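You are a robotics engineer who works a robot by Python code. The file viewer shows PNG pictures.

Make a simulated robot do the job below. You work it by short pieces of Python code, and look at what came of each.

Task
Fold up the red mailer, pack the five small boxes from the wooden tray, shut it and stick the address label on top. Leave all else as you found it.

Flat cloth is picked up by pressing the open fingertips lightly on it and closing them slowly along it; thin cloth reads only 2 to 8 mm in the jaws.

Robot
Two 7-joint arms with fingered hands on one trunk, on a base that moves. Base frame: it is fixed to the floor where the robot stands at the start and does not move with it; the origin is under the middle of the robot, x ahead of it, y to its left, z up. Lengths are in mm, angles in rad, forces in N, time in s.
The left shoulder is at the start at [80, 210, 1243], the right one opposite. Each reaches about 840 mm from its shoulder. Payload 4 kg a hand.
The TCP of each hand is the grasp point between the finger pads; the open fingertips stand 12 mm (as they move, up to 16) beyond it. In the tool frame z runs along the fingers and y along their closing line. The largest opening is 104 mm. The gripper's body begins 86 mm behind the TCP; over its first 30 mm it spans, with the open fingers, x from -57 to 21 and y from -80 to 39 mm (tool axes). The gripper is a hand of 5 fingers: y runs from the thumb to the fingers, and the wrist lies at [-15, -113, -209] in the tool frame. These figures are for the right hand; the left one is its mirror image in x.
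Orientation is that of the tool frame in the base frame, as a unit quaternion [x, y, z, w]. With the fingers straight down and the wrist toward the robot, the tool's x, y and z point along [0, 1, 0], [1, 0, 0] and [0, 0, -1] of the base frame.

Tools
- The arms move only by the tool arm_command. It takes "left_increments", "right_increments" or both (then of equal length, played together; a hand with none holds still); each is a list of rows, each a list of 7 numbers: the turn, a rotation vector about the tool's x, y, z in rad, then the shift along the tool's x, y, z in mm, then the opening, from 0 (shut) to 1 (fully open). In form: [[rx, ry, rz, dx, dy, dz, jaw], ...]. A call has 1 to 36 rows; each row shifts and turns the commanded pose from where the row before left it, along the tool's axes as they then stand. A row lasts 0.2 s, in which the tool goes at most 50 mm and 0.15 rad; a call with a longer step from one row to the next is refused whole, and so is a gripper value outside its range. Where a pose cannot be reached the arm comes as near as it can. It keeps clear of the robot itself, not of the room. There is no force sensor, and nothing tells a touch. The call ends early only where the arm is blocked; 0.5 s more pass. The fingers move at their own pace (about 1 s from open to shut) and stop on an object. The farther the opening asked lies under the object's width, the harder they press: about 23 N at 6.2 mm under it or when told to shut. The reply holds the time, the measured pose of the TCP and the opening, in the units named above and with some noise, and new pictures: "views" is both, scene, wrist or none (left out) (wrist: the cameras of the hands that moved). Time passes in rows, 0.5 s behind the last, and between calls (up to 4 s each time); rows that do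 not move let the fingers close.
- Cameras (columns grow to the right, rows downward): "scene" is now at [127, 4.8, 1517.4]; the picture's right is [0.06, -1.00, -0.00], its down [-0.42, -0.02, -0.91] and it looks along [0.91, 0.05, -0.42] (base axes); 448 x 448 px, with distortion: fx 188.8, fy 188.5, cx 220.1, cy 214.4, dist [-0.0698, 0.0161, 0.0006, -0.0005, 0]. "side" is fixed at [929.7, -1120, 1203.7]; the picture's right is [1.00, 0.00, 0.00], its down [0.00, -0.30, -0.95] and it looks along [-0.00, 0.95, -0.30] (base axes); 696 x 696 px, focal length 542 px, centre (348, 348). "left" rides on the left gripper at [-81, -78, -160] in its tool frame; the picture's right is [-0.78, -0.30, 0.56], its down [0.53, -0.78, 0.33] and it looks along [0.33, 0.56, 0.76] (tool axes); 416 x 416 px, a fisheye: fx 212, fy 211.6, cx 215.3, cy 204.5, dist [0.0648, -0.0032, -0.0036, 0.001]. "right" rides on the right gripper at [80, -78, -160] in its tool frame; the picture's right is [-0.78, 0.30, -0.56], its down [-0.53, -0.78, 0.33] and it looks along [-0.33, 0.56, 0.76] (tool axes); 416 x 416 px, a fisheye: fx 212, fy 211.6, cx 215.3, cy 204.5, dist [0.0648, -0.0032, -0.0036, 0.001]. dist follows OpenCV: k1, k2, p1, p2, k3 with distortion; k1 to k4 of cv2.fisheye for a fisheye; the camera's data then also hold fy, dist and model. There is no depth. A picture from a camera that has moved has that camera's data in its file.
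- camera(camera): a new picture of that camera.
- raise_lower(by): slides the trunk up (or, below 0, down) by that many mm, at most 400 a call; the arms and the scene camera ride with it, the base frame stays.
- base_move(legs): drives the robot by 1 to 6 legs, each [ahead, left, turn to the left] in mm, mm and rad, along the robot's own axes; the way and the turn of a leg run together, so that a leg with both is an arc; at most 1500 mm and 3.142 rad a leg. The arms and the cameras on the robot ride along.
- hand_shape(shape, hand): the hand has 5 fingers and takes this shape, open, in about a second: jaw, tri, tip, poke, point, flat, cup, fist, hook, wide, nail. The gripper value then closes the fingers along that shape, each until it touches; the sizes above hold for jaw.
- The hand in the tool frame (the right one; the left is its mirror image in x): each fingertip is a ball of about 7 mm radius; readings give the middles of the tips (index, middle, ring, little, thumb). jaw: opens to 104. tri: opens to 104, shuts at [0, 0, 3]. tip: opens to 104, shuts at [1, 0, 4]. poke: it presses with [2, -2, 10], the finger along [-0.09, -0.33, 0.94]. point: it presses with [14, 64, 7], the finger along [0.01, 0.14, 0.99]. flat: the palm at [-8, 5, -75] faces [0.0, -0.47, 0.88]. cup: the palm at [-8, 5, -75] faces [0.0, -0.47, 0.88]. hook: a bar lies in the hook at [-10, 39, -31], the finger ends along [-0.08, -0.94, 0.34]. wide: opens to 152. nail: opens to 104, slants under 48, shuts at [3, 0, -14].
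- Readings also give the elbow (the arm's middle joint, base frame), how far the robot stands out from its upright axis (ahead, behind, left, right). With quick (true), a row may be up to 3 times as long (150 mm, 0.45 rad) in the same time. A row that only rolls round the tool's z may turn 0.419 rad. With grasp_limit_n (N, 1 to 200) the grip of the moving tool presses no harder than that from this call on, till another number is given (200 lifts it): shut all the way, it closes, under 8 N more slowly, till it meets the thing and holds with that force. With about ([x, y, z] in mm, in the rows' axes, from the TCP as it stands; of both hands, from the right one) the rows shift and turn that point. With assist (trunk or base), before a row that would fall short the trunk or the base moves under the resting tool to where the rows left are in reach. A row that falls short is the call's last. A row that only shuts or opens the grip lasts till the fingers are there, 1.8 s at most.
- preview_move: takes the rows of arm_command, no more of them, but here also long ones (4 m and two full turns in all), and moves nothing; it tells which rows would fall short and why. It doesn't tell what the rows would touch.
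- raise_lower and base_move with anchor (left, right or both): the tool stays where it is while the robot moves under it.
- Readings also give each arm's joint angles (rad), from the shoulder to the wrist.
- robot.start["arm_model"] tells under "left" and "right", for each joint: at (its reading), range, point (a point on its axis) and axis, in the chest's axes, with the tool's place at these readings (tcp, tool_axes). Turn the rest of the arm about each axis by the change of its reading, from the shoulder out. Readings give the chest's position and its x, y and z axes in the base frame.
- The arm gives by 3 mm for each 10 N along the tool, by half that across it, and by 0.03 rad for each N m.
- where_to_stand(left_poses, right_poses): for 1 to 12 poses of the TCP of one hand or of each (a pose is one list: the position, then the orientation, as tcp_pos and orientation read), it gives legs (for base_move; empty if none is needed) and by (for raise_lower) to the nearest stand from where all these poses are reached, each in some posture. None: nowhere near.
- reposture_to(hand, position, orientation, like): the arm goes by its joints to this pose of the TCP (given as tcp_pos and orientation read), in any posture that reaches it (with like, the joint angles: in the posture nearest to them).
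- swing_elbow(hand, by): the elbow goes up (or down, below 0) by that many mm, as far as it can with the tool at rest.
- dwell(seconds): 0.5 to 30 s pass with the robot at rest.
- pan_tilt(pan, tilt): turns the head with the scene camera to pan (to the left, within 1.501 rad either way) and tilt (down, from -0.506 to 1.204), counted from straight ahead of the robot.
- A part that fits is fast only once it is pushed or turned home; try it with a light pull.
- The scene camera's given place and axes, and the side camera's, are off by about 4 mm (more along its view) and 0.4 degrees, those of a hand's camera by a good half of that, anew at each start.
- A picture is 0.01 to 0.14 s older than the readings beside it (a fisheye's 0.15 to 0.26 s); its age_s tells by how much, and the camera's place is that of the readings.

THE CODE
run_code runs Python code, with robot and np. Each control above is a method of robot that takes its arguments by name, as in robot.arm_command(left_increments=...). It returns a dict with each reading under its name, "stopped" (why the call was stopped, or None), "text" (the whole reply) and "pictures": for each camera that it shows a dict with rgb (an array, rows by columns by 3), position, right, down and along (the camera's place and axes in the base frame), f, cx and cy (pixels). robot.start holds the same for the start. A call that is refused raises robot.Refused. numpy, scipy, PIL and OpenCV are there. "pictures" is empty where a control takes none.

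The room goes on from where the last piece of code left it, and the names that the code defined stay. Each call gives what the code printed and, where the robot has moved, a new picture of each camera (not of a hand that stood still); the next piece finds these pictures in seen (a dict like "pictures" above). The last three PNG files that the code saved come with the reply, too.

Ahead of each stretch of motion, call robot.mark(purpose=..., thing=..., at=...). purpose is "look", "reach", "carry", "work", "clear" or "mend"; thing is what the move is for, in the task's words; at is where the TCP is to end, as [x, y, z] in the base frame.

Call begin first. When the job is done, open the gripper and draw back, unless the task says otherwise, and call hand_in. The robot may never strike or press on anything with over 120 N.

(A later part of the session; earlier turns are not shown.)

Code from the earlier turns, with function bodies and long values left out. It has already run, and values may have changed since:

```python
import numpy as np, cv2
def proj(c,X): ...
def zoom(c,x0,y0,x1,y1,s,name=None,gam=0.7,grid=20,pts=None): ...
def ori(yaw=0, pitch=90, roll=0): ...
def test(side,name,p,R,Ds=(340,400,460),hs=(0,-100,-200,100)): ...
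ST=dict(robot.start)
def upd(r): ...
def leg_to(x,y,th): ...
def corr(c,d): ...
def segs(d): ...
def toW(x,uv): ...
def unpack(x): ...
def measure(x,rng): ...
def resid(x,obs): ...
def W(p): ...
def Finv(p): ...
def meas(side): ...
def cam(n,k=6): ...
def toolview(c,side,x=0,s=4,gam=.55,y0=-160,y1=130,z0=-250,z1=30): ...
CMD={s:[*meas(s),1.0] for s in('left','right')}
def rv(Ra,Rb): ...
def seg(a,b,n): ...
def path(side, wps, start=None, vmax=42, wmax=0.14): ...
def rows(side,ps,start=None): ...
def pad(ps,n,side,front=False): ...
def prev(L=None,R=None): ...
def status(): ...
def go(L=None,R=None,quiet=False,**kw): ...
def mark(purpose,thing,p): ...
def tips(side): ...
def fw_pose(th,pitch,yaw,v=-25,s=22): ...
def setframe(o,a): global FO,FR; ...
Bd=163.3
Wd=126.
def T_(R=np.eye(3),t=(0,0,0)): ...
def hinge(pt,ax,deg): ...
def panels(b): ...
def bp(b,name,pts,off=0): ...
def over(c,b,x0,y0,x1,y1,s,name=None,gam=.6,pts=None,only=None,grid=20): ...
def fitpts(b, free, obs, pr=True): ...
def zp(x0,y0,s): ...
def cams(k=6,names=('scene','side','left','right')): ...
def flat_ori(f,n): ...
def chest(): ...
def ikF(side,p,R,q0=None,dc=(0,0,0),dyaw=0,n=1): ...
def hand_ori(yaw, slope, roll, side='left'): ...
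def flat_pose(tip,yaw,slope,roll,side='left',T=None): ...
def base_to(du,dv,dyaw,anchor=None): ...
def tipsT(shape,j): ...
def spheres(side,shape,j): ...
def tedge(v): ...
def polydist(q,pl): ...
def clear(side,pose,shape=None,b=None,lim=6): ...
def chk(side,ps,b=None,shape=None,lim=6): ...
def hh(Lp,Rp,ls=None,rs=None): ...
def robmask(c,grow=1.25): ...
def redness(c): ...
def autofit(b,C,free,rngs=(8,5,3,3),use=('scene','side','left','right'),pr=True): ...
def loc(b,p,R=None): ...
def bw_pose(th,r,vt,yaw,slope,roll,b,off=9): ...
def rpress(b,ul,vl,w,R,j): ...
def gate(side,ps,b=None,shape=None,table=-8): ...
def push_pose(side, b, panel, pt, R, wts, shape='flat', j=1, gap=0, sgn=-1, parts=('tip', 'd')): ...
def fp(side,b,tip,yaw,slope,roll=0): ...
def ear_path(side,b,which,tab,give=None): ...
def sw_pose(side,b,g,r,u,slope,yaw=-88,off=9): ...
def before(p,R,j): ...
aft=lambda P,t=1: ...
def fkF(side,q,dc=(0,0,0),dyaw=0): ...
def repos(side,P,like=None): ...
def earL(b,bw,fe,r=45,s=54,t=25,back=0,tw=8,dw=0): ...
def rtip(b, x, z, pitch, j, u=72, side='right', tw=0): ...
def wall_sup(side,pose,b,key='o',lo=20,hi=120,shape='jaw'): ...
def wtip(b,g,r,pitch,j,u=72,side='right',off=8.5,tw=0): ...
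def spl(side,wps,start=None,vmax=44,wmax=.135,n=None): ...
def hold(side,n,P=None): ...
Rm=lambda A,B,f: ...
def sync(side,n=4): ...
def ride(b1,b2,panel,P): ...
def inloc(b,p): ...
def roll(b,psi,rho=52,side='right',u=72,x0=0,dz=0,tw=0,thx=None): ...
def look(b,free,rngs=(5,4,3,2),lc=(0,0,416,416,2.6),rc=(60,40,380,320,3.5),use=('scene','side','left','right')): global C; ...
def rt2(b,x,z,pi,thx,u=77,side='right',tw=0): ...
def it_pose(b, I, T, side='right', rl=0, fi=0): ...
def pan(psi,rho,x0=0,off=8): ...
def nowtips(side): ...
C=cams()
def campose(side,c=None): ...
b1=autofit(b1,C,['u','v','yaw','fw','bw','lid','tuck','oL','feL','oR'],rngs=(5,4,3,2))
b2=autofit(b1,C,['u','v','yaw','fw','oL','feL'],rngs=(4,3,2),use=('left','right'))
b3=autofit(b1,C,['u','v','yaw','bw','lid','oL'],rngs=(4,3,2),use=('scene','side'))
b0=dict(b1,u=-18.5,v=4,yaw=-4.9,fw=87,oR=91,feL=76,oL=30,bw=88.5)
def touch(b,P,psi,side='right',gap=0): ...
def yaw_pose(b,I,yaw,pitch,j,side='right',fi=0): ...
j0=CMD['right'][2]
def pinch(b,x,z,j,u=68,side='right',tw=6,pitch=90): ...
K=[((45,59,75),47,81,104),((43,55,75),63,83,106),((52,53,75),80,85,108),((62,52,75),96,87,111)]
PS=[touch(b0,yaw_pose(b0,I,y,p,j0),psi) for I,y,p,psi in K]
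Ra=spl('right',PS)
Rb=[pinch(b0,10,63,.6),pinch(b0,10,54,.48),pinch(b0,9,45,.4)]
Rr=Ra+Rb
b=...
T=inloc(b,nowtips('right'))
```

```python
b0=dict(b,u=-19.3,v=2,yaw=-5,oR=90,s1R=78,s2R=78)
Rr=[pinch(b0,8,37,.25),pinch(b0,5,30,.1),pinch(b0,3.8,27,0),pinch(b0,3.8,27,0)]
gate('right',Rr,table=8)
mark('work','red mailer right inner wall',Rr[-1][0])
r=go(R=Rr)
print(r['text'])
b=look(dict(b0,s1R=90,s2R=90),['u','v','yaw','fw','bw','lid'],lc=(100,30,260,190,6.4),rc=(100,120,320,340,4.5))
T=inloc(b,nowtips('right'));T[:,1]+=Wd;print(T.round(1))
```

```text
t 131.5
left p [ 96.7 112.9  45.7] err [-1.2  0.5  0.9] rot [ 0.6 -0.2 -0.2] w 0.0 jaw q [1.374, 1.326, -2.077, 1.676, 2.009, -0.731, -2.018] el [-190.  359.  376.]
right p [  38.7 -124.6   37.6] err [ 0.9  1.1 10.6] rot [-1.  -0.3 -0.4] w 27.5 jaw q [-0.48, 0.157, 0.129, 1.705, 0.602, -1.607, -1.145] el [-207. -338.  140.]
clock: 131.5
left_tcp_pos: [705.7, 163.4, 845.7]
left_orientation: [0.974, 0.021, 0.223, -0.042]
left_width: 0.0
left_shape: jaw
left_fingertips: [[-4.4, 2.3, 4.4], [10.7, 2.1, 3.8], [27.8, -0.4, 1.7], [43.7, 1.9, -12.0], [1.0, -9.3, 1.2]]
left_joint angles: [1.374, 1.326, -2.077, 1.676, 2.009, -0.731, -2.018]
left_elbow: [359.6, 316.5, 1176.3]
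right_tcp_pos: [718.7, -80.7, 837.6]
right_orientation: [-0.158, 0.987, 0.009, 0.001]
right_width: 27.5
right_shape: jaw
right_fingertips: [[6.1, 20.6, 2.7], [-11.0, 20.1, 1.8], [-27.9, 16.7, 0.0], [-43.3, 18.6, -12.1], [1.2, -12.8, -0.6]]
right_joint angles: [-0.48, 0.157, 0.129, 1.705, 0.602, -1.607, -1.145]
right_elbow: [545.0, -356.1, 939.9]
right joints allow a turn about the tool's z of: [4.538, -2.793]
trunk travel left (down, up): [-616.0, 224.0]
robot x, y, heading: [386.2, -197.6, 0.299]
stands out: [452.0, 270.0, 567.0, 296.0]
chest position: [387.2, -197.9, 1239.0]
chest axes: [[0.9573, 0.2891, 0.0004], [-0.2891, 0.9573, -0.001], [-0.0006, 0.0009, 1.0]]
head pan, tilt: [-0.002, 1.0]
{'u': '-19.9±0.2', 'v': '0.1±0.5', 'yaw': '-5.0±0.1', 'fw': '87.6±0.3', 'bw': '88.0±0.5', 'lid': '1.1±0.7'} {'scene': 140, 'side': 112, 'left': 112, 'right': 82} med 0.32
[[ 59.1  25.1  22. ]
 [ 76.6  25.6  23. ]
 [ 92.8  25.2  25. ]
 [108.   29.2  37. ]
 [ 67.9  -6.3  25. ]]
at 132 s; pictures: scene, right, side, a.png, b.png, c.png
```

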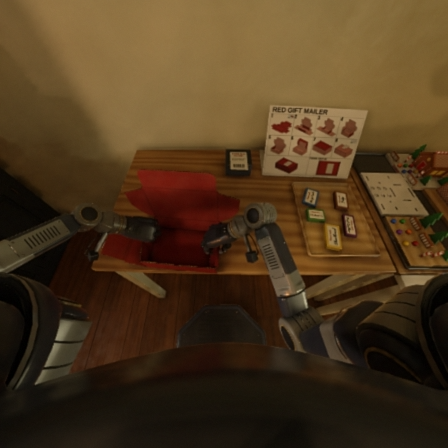

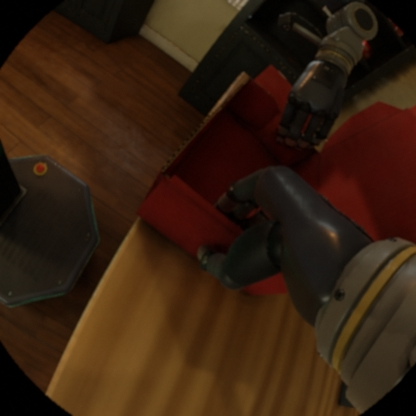

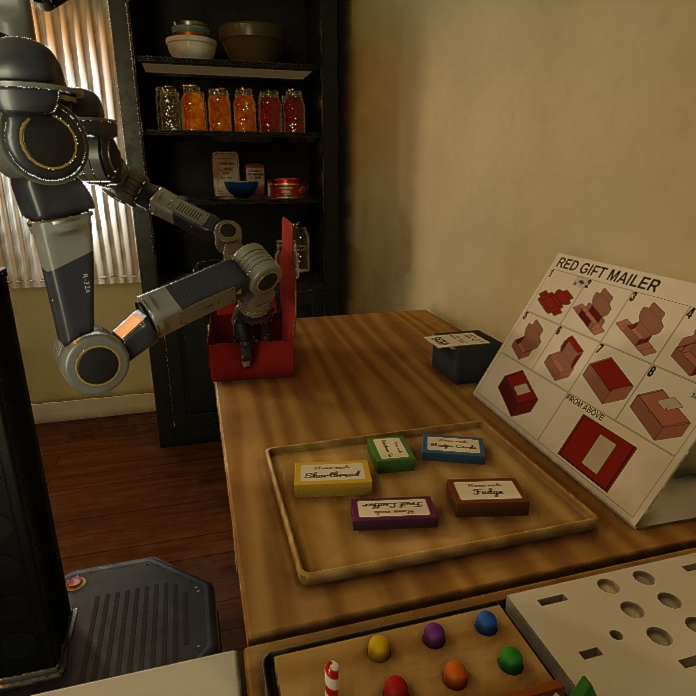

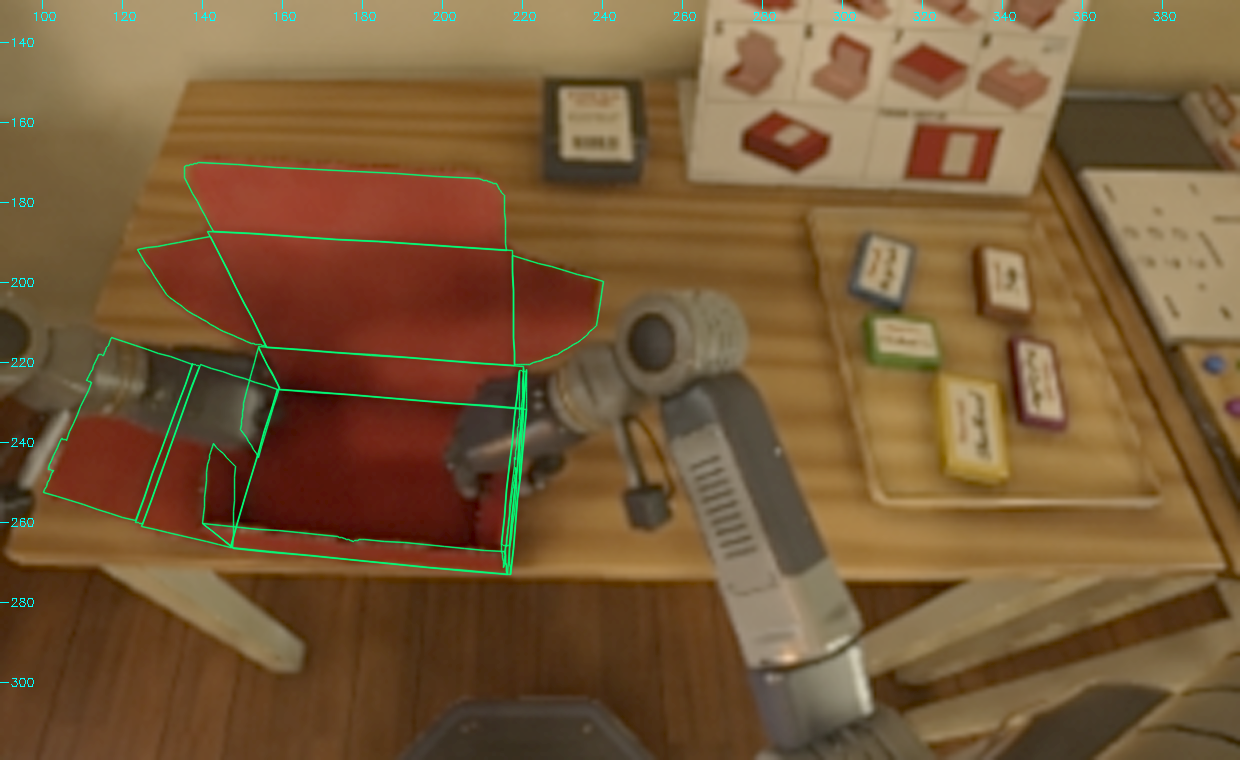

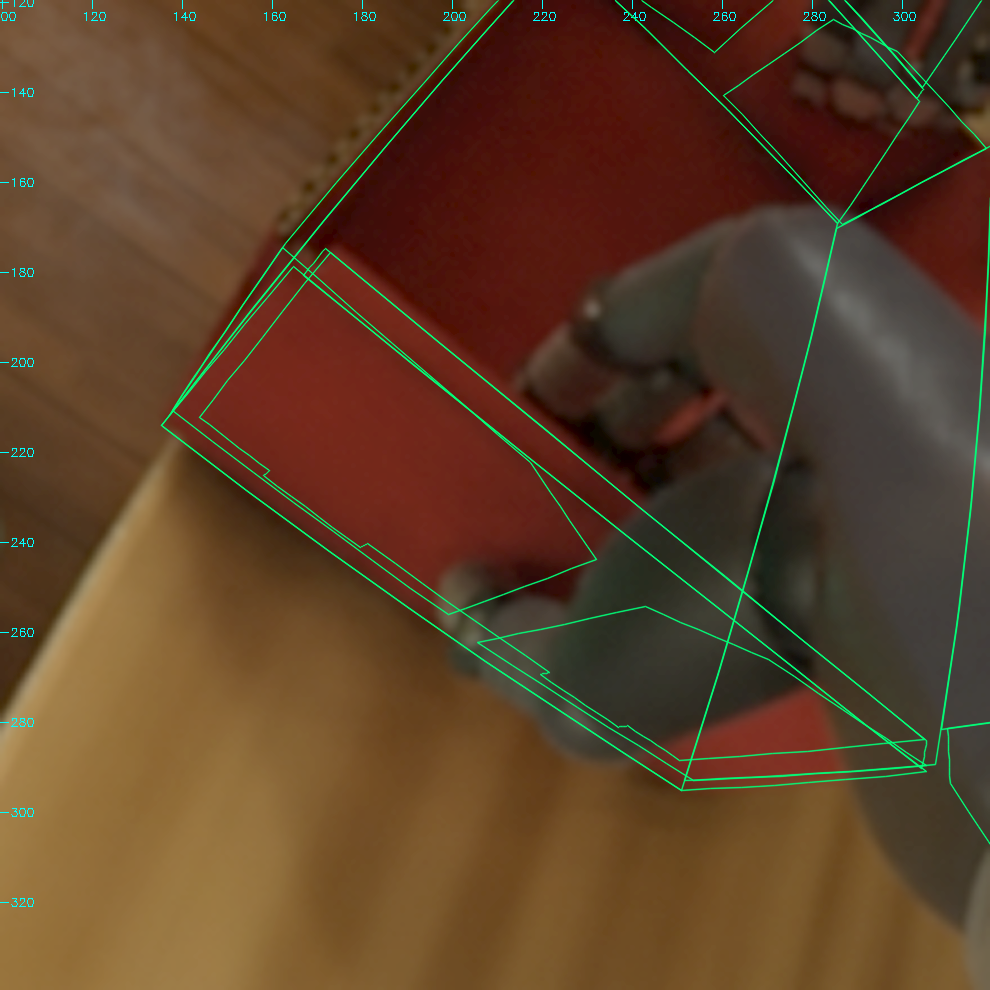

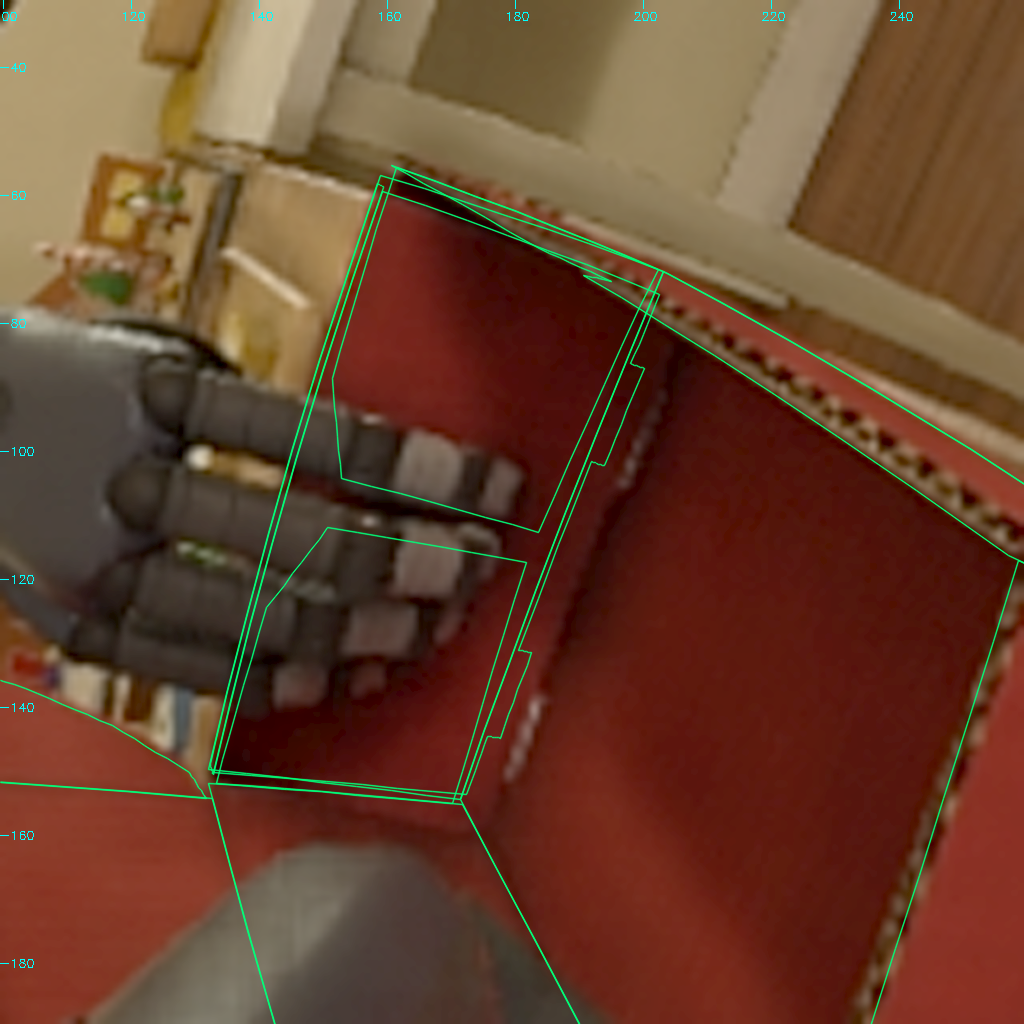

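```python
b0=dict(b,u=-19.7,v=1,yaw=-5,oR=90,s1R=80,s2R=80)
c=CMD['right'];print(inloc(b0,c[0])+[0,Wd,0],inloc(b0,meas('right')[0])+[0,Wd,0])
Rr=[pinch(b0,4.5,36,0,pitch=89),pinch(b0,4.5,38.5,0,pitch=82),pinch(b0,4.5,38.5,0,pitch=82)]
gate('right',Rr,table=8)
r=go(R=Rr)
print([l for l in r['text'].split('\n') if 'right_f' in l or ':' not in l or 'lick' in l])
b=look(dict(b0,s1R=90,s2R=90),[],lc=(100,30,260,190,6.4),rc=(100,120,320,340,4.5))
T=inloc(b,nowtips('right'));T[:,1]+=Wd;print(T.round(1))
```

```text
[68.31132214  4.831057   27.        ] [69.09804276  5.98087596 37.6       ]
t 132.4
left p [ 98.6 112.7  45.4] err [0.7 0.4 0.6] rot [ 0.6 -0.4 -0.1] w 0.0 jaw q [1.375, 1.33, -2.077, 1.682, 2.007, -0.73, -2.014] el [-193.  359.  378.]
right p [  36.9 -126.7   38.5] err [-0.6 -0.7 -0. ] rot [ 0.2  0.3 -0.3] w 22.3 jaw q [-0.436, 0.11, 0.173, 1.709, 0.738, -1.585, -1.23] el [-223. -343.  138.]
['right_fingertips: [[5.5, 19.0, 4.8], [-10.7, 18.2, 2.9], [-28.4, 15.2, 0.0], [-43.2, 17.4, -11.1], [1.0, -9.0, -0.7]]']
[[ 59.1  20.   35. ]
 [ 77.5  20.3  36. ]
 [ 93.   21.1  40. ]
 [108.5  22.   51. ]
 [ 67.1  -5.1  36. ]]
at 134 s; pictures: scene, right, side, a.png, b.png, c.png
```

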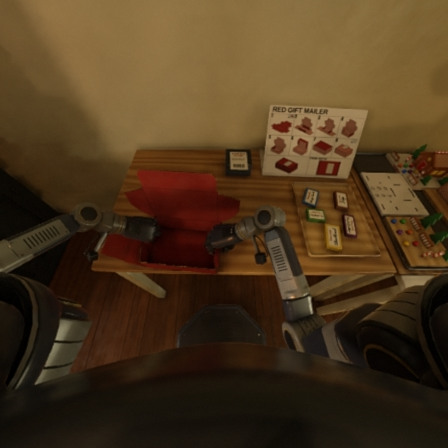

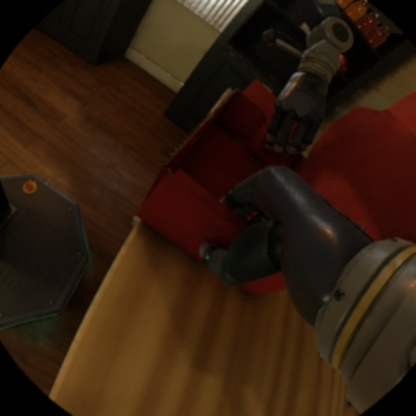

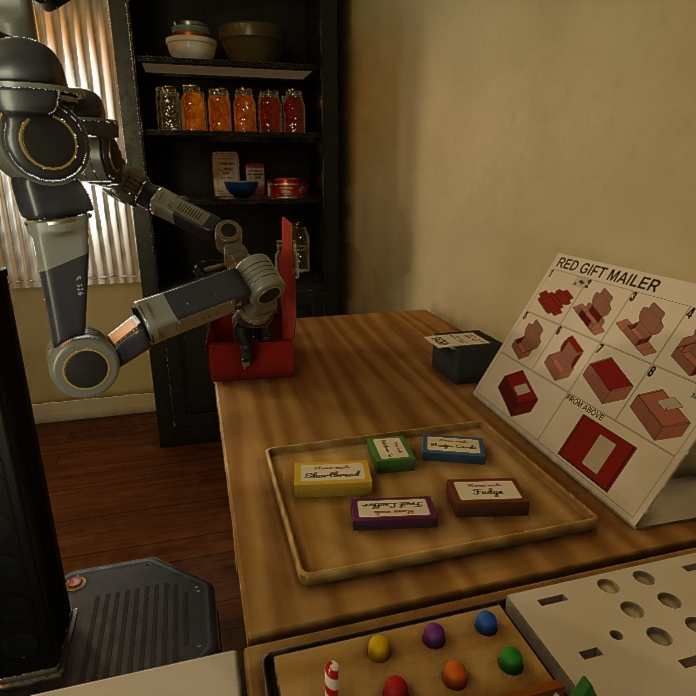

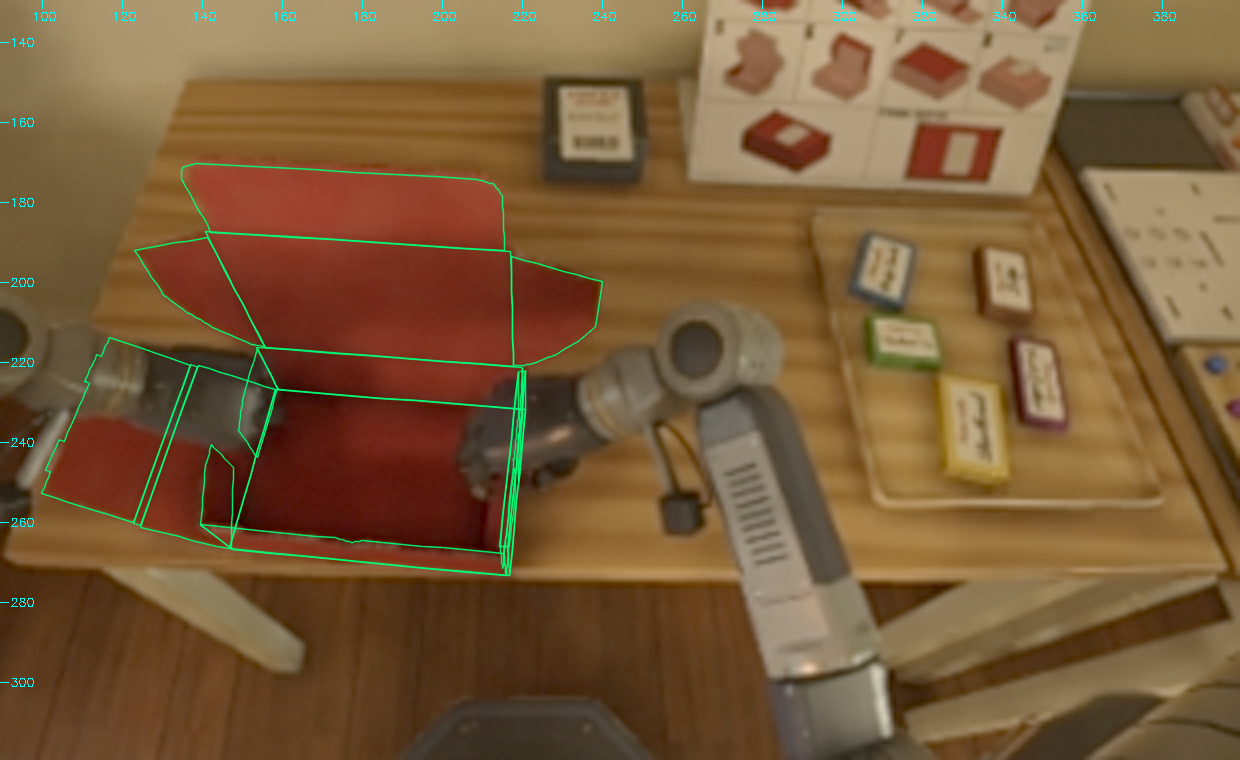

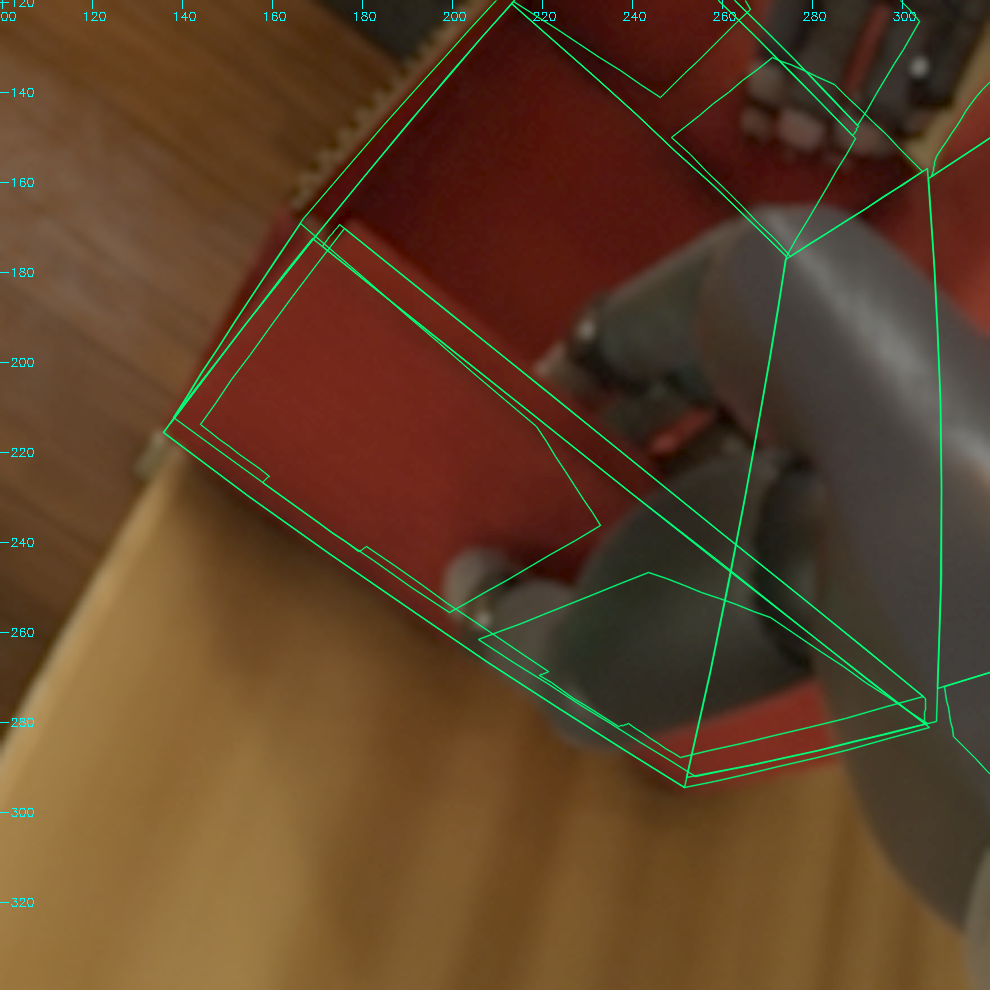

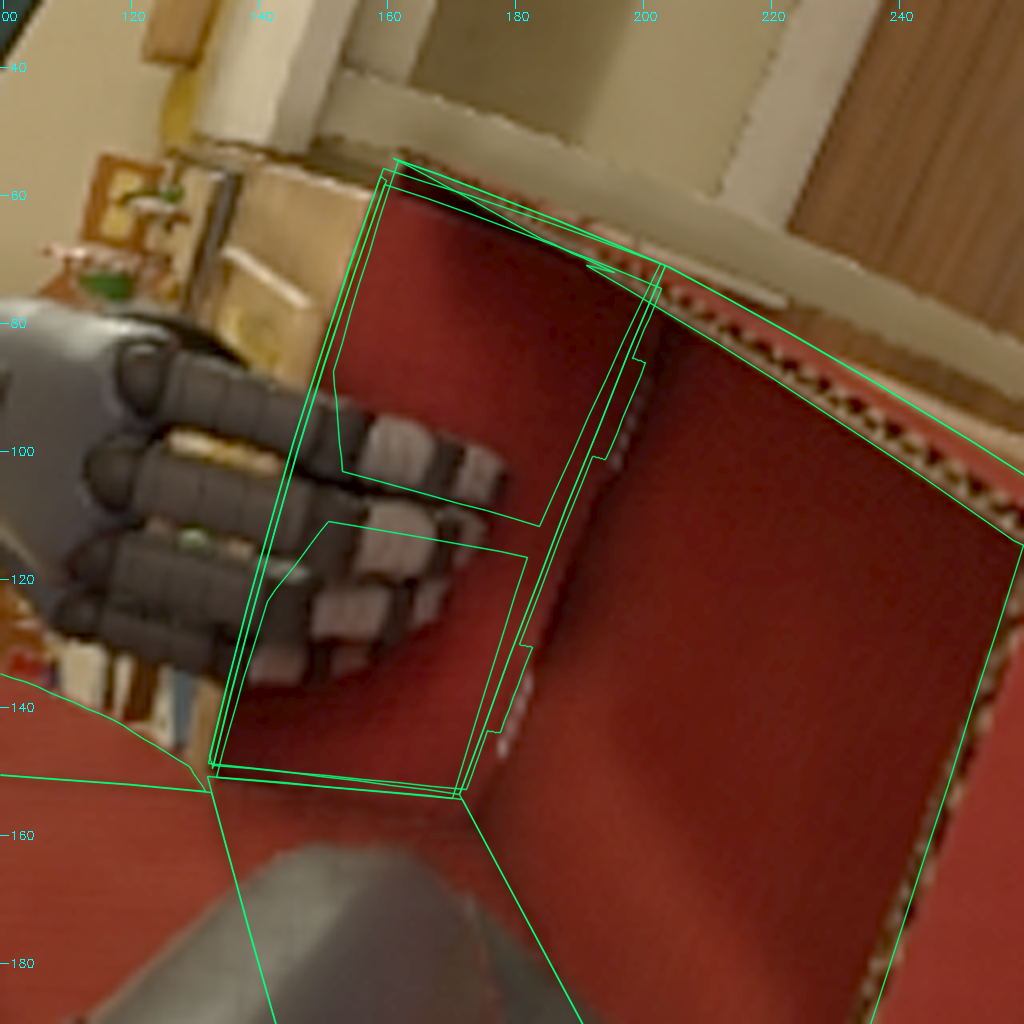

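```python
C=cams(10)
b1=autofit(dict(b0,s1R=75,s2R=98),C,['u','v','yaw','fw','bw','lid'],rngs=(3,2))
zoom(C['left'],150,70,220,165,11,'a.png')
for psi,s1 in((165,80),(170,68),(175,62),(180,60),(180,90)):
    bb=dict(b1,s1R=s1,s2R=psi-s1);X=bp(bb,'iR',[(138,-289),(110,-289),(53,-289)])
    print(psi,s1,proj(C['left'],W(X)).round(1).tolist(),(inloc(bb,X[0])+[0,Wd,0]).round(1))
p,R=campose('right');T=nowtips('right');print(((T-CMD['right'][0])@CMD['right'][1]).round(1),p-CMD['right'][0])
zoom(C['scene'],195,215,235,280,15,'b.png')
over(C['right'],dict(b1,s1R=65,s2R=108),130,150,260,280,7.5,'c.png')
```

```text
{'u': '-19.0±0.3', 'v': '-0.1±0.5', 'yaw': '-5.1±0.1', 'fw': '86.4±0.4', 'bw': '87.8±0.6', 'lid': '1.8±0.8'} {'scene': 139, 'side': 91, 'left': 97, 'right': 80} med 0.4
165 80 [[178.8, 148.7], [184.0, 134.9], [196.1, 104.5]] [138.   27.    2.8]
170 68 [[177.7, 146.8], [182.9, 133.1], [194.7, 103.0]] [138.   19.8   2.6]
175 62 [[176.7, 144.9], [181.8, 131.3], [193.4, 101.7]] [138.   12.7   2.4]
180 60 [[175.7, 143.1], [180.7, 129.7], [192.0, 100.4]] [138.    5.6   2.2]
180 90 [[177.4, 143.5], [182.4, 130.2], [193.9, 101.0]] [138.    6.5  -1. ]
[[  7.3  15.7   5.7]
 [-11.1  14.2   4.5]
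 [-26.6  14.    0.5]
 [-42.1  14.8 -10.5]
 [  1.9  -9.7   1.2]] [ 0.18836635 -2.21449704  0.12252894]
at 134 s; pictures: scene, side, a.png, b.png, c.png
```

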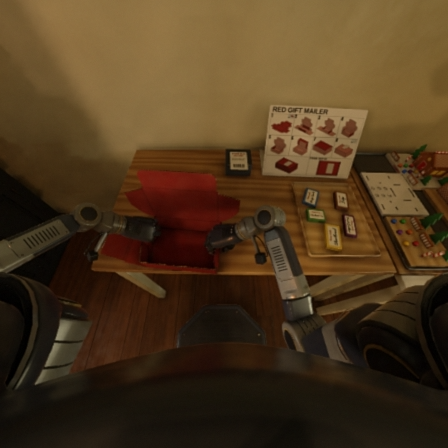

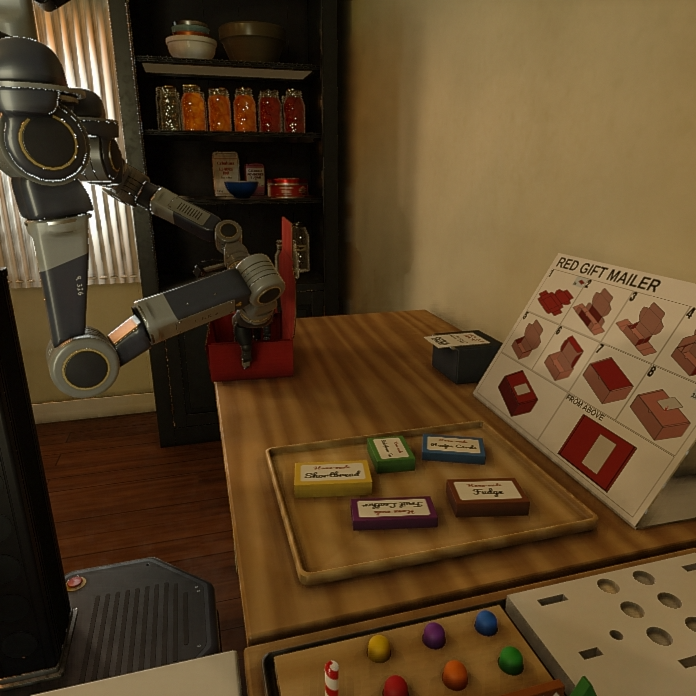

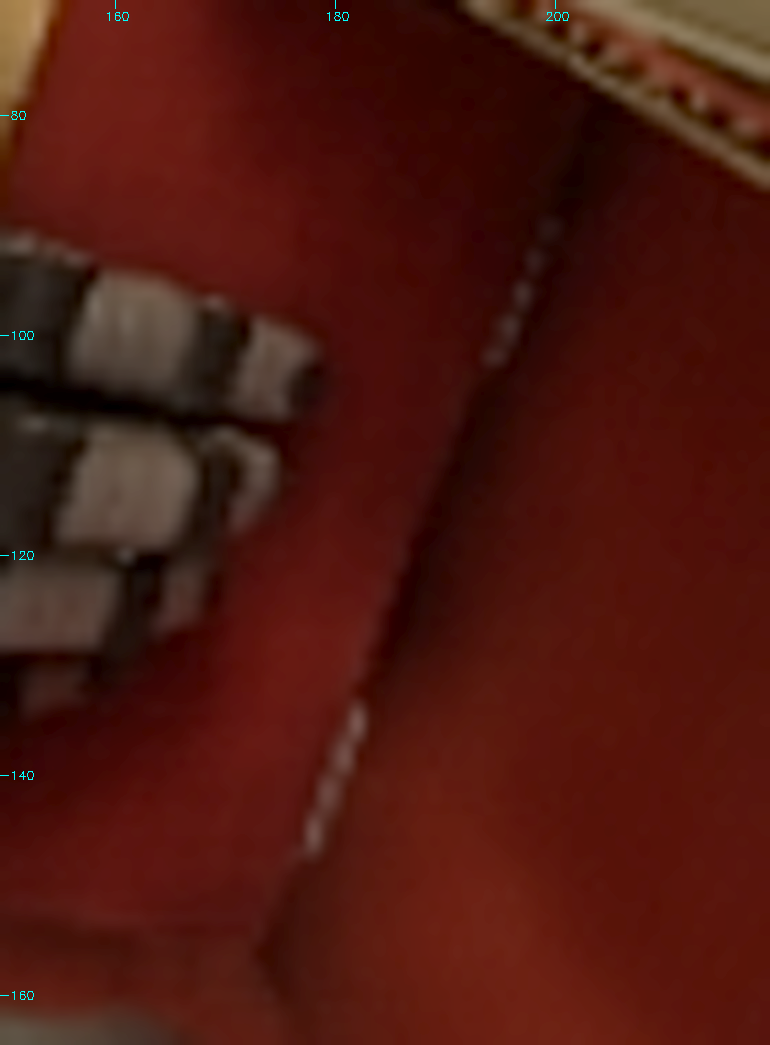

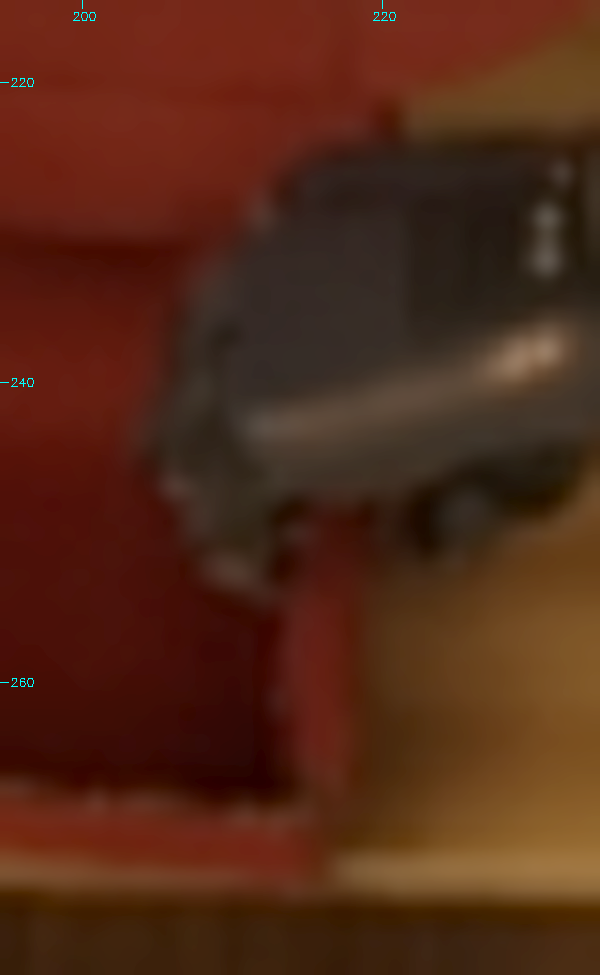

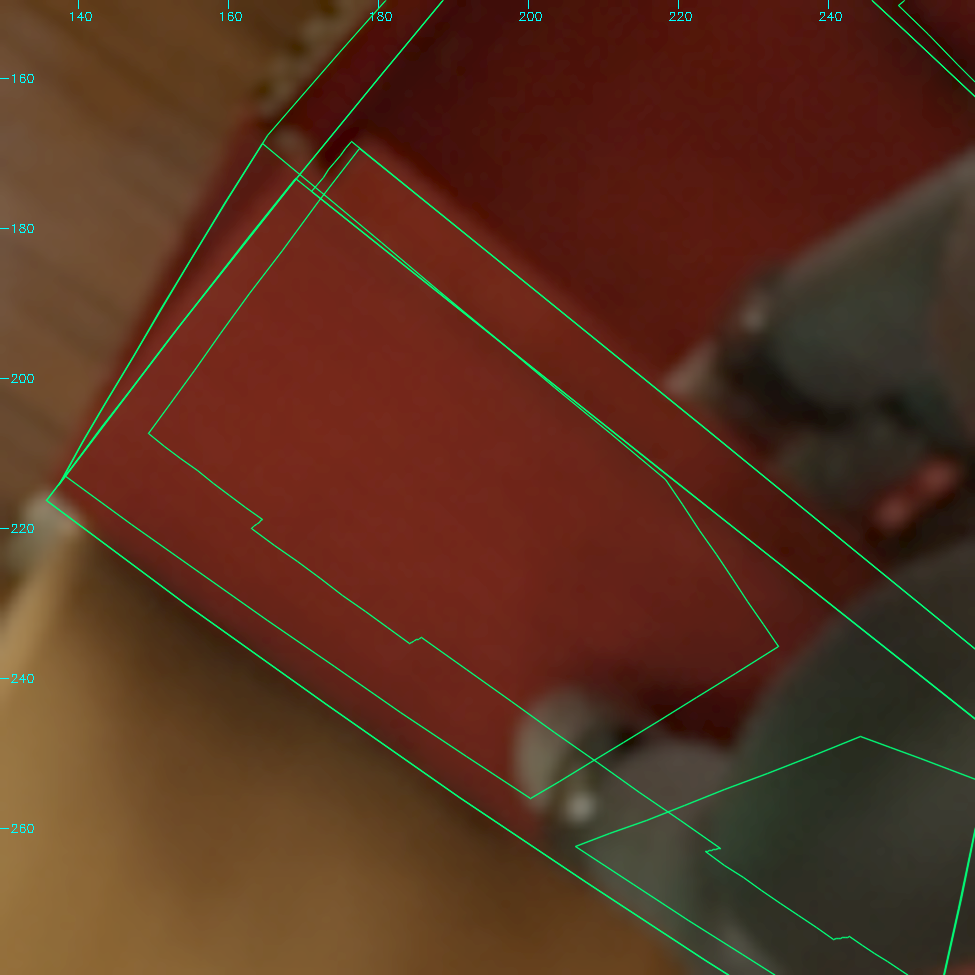

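```python
def go2(**kw):
    r=go(**kw)
    ex=[l for l in r['text'].split('\n') if l.split(':')[0] not in KNOWN]
    if ex: print('EXTRA',ex)
    return r
KNOWN=set(k for k in ST if k not in())|{'clock'}
Rr=[pinch(b0,3.5,39.5,0,pitch=77),pinch(b0,2.5,40.5,0,pitch=71)]
Rr+=hold('right',3,Rr[-1])
gate('right',Rr,table=8)
r=go2(R=Rr)
print(r['right_fingertips'],[k for k in r if k not in KNOWN])
C=cams(8)
zoom(C['left'],130,50,230,165,9,'a.png')
T=nowtips('right');print(((T-CMD['right'][0])@CMD['right'][1]).round(1))
```

```text
t 135.2
left p [ 98.8 113.   45.4] err [0.9 0.6 0.6] rot [ 0.5 -0.2 -0.3] w 0.0 jaw q [1.377, 1.33, -2.077, 1.681, 2.009, -0.73, -2.014] el [-192.  362.  377.]
right p [  36.3 -128.8   37.3] err [-1.  -0.8 -3.2] rot [0.2 0.3 0. ] w 13.9 jaw q [-0.38, 0.052, 0.229, 1.66, 0.949, -1.546, -1.379] el [-235. -349.  139.]
[[6.3, 14.0, 3.4], [-10.4, 13.2, 2.9], [-28.1, 13.7, -0.6], [-43.4, 12.9, -11.6], [2.4, -5.1, 0.0]] []
[[  7.3  13.3   5.1]
 [-10.1  12.    4.7]
 [-26.5  12.3   0.5]
 [-42.1  11.8 -10.2]
 [  3.   -5.9   1.7]]
at 135 s; pictures: scene, right, side, a.png
```

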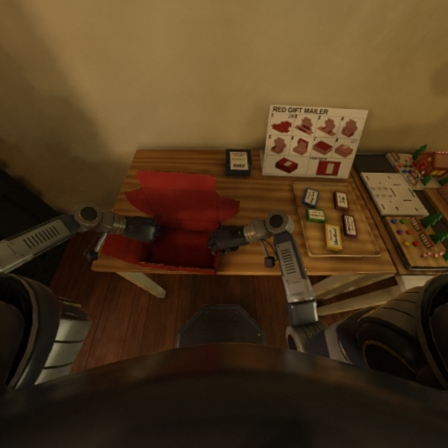

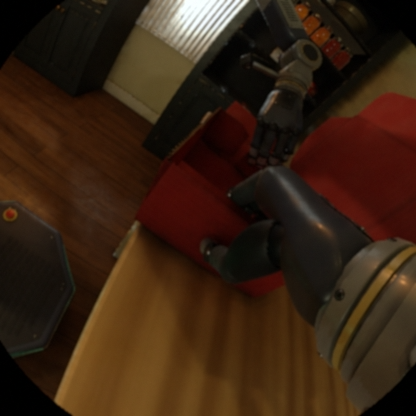

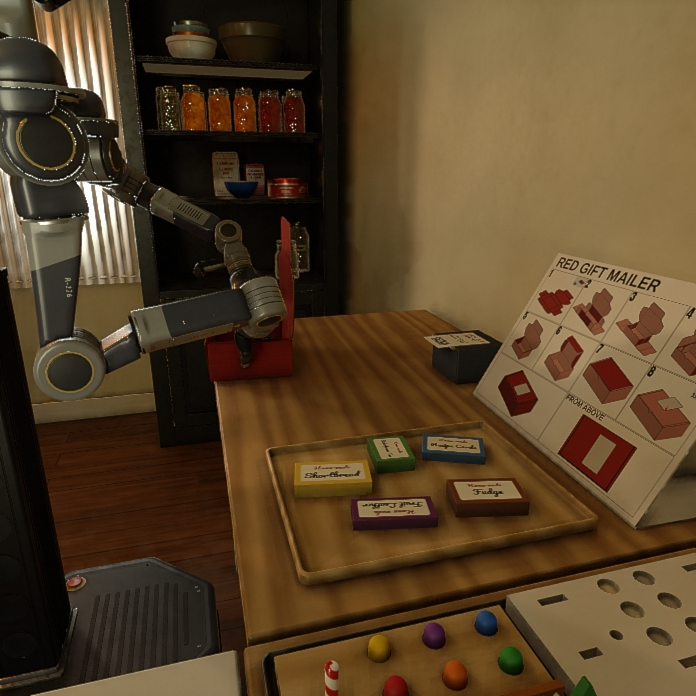

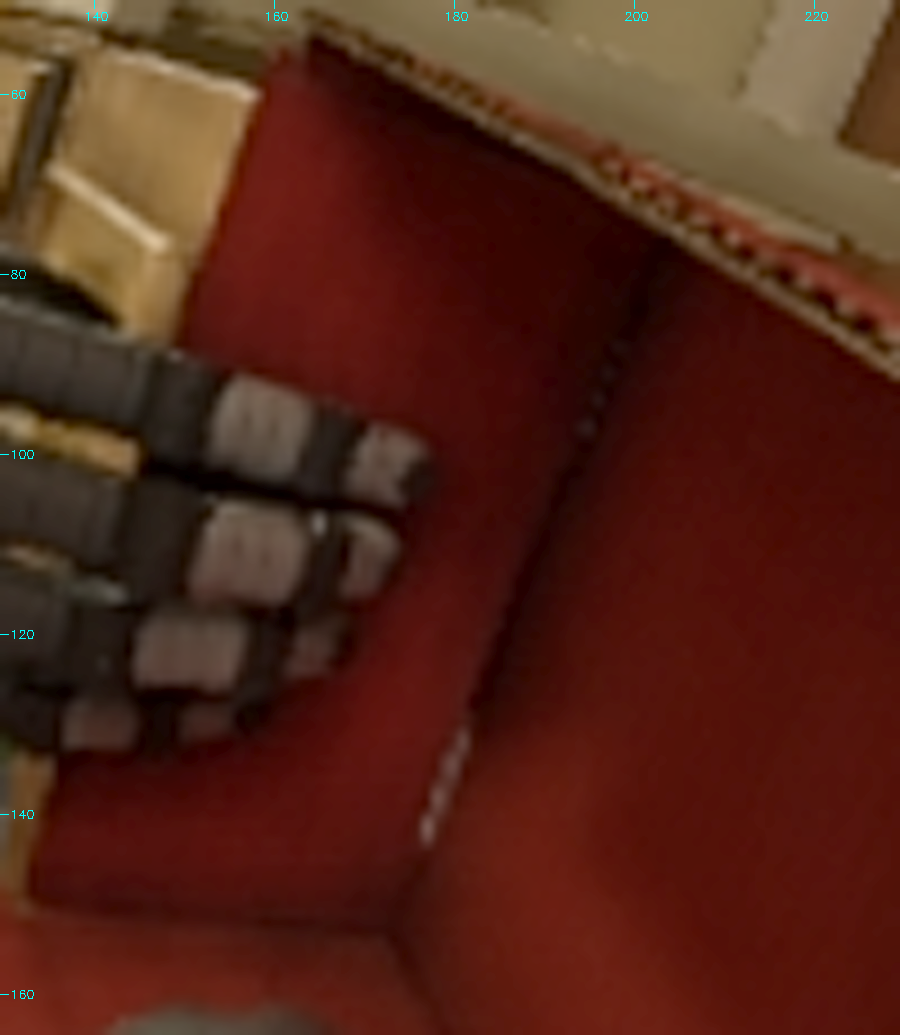

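```python
Rr=[pinch(b0,1.5,37,0,pitch=78.5),pinch(b0,1,33,0,pitch=86),pinch(b0,.5,29,0,pitch=93)]
gate('right',Rr,table=8)
mark('work','red mailer right inner wall tabs',Rr[-1][0])
r=go2(R=Rr)
print(r['right_fingertips'],[k for k in r if k not in KNOWN])
C=cams(8)
zoom(C['left'],130,50,230,165,9,'a.png')
T=nowtips('right');print(((T-CMD['right'][0])@CMD['right'][1]).round(1))
```

```text
t 136.3
left p [ 98.4 113.   44.9] err [0.5 0.6 0.1] rot [ 0.5 -0.1 -0.3] w 0.0 jaw q [1.374, 1.326, -2.077, 1.677, 2.009, -0.73, -2.016] el [-191.  355.  375.]
right p [  36.5 -126.6   37.3] err [-0.6  3.3  8.3] rot [-0.6  0.   0.1] w 13.7 jaw q [-0.485, 0.162, 0.101, 1.723, 0.543, -1.63, -1.101] el [-205. -333.  138.]
[[6.2, 12.0, 2.6], [-10.6, 10.6, 1.7], [-27.1, 10.2, -0.5], [-41.7, 9.4, -12.3], [1.7, -6.9, 0.5]] []
[[  8.3  12.7   4.3]
 [-10.   10.9   3.4]
 [-25.5  10.    0.5]
 [-40.4   9.9 -11.5]
 [  3.1  -7.1   1.4]]
at 136 s; pictures: scene, right, side, a.png
```

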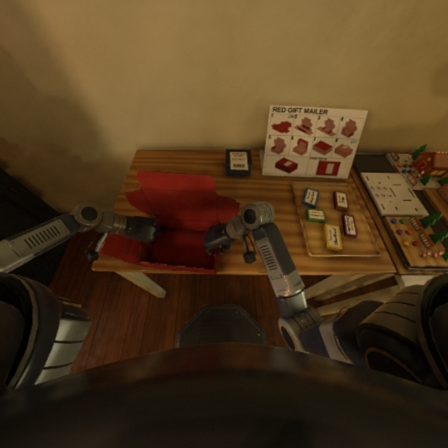

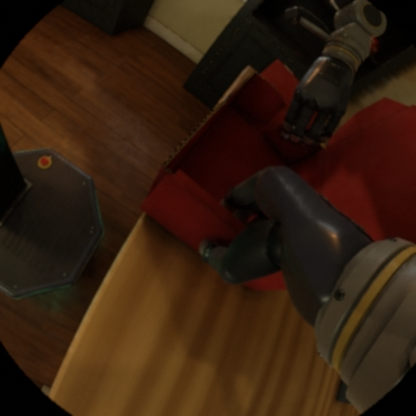

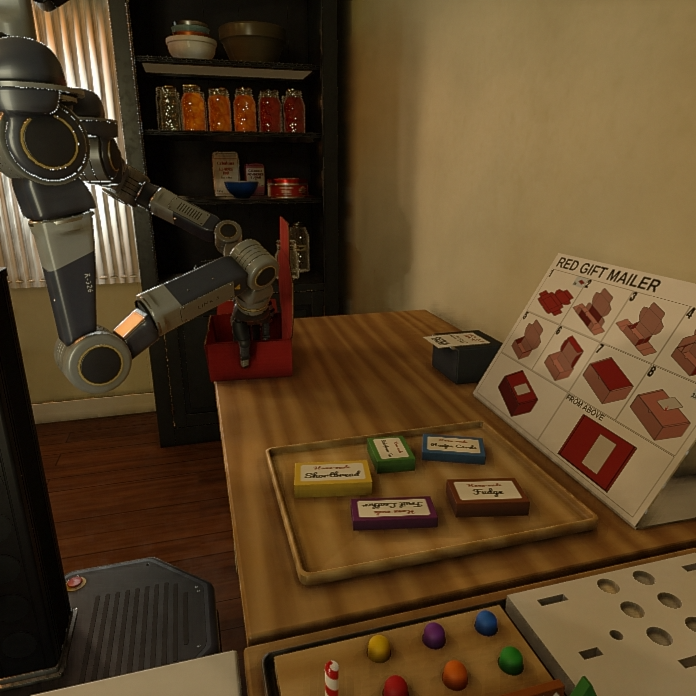

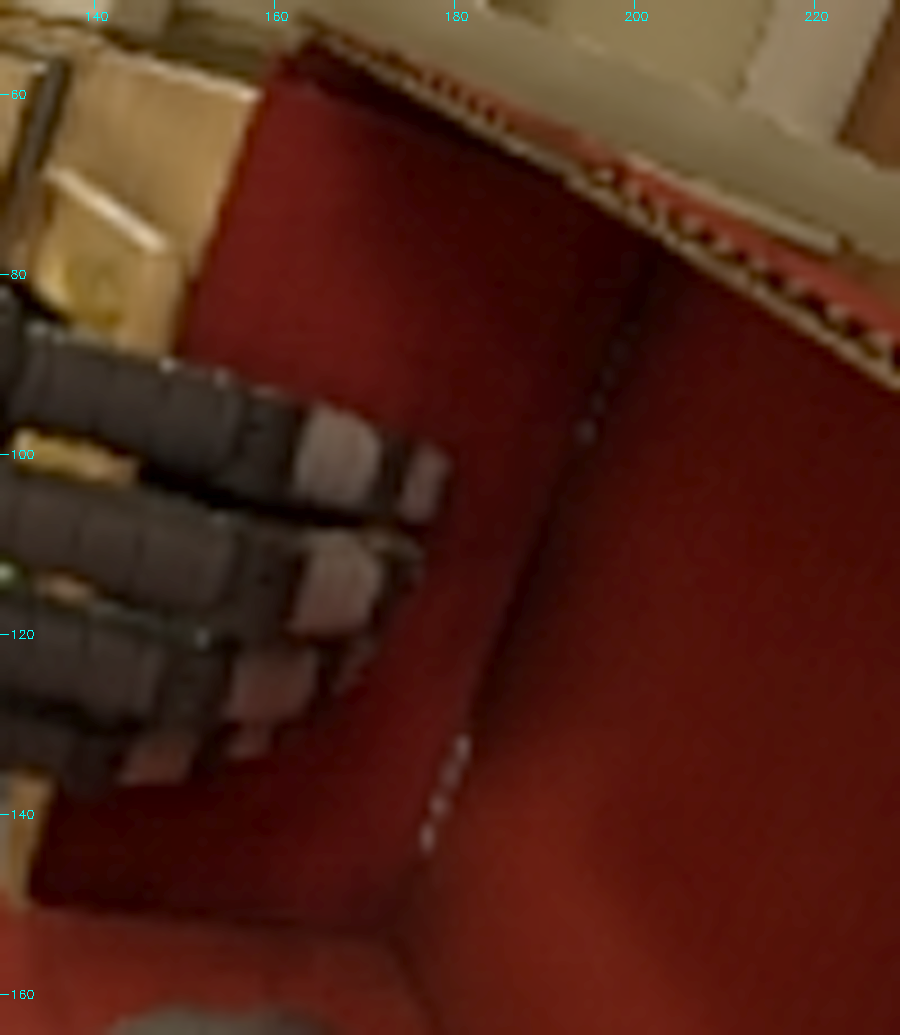

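```python
C=cams(16)
b1=autofit(dict(b0,u=-22,s1R=90,s2R=90),C,['u','v','yaw','fw','bw','lid','oL'],rngs=(4,3,2))
def enh(c,g=0.6):
    d=dict(c);d['rgb']=(255*np.clip((c['rgb'].astype(float)/255)**g,0,1)).astype(c['rgb'].dtype);return d
over(enh(C['left']),b1,120,45,220,170,8,'a.png',only=['iR','base'])
over(enh(C['right']),b1,130,140,260,280,7.5,'b.png',only=['oR','sR','fw'])
zoom(enh(C['left']),160,120,200,165,22,'c.png')
print(inloc(b1,tips('right'))+[0,Wd,0])
```

```text
{'u': '-20.6±0.2', 'v': '1.8±0.5', 'yaw': '-5.8±0.1', 'fw': '87.2±0.3', 'bw': '89.6±0.5', 'lid': '0.4±0.7', 'oL': '25.3±0.5'} {'scene': 135, 'side': 126, 'left': 108, 'right': 75} med 0.34
[[ 62.18841536  15.02038252  34.19680399]
 [ 79.0330658   15.62554287  35.14629465]
 [ 95.45766246  17.2429027   37.35237077]
 [109.99946889  18.64701997  49.16779798]
 [ 68.84797127  -3.12146733  37.09397487]]
at 136 s; pictures: a.png, b.png, c.png
```

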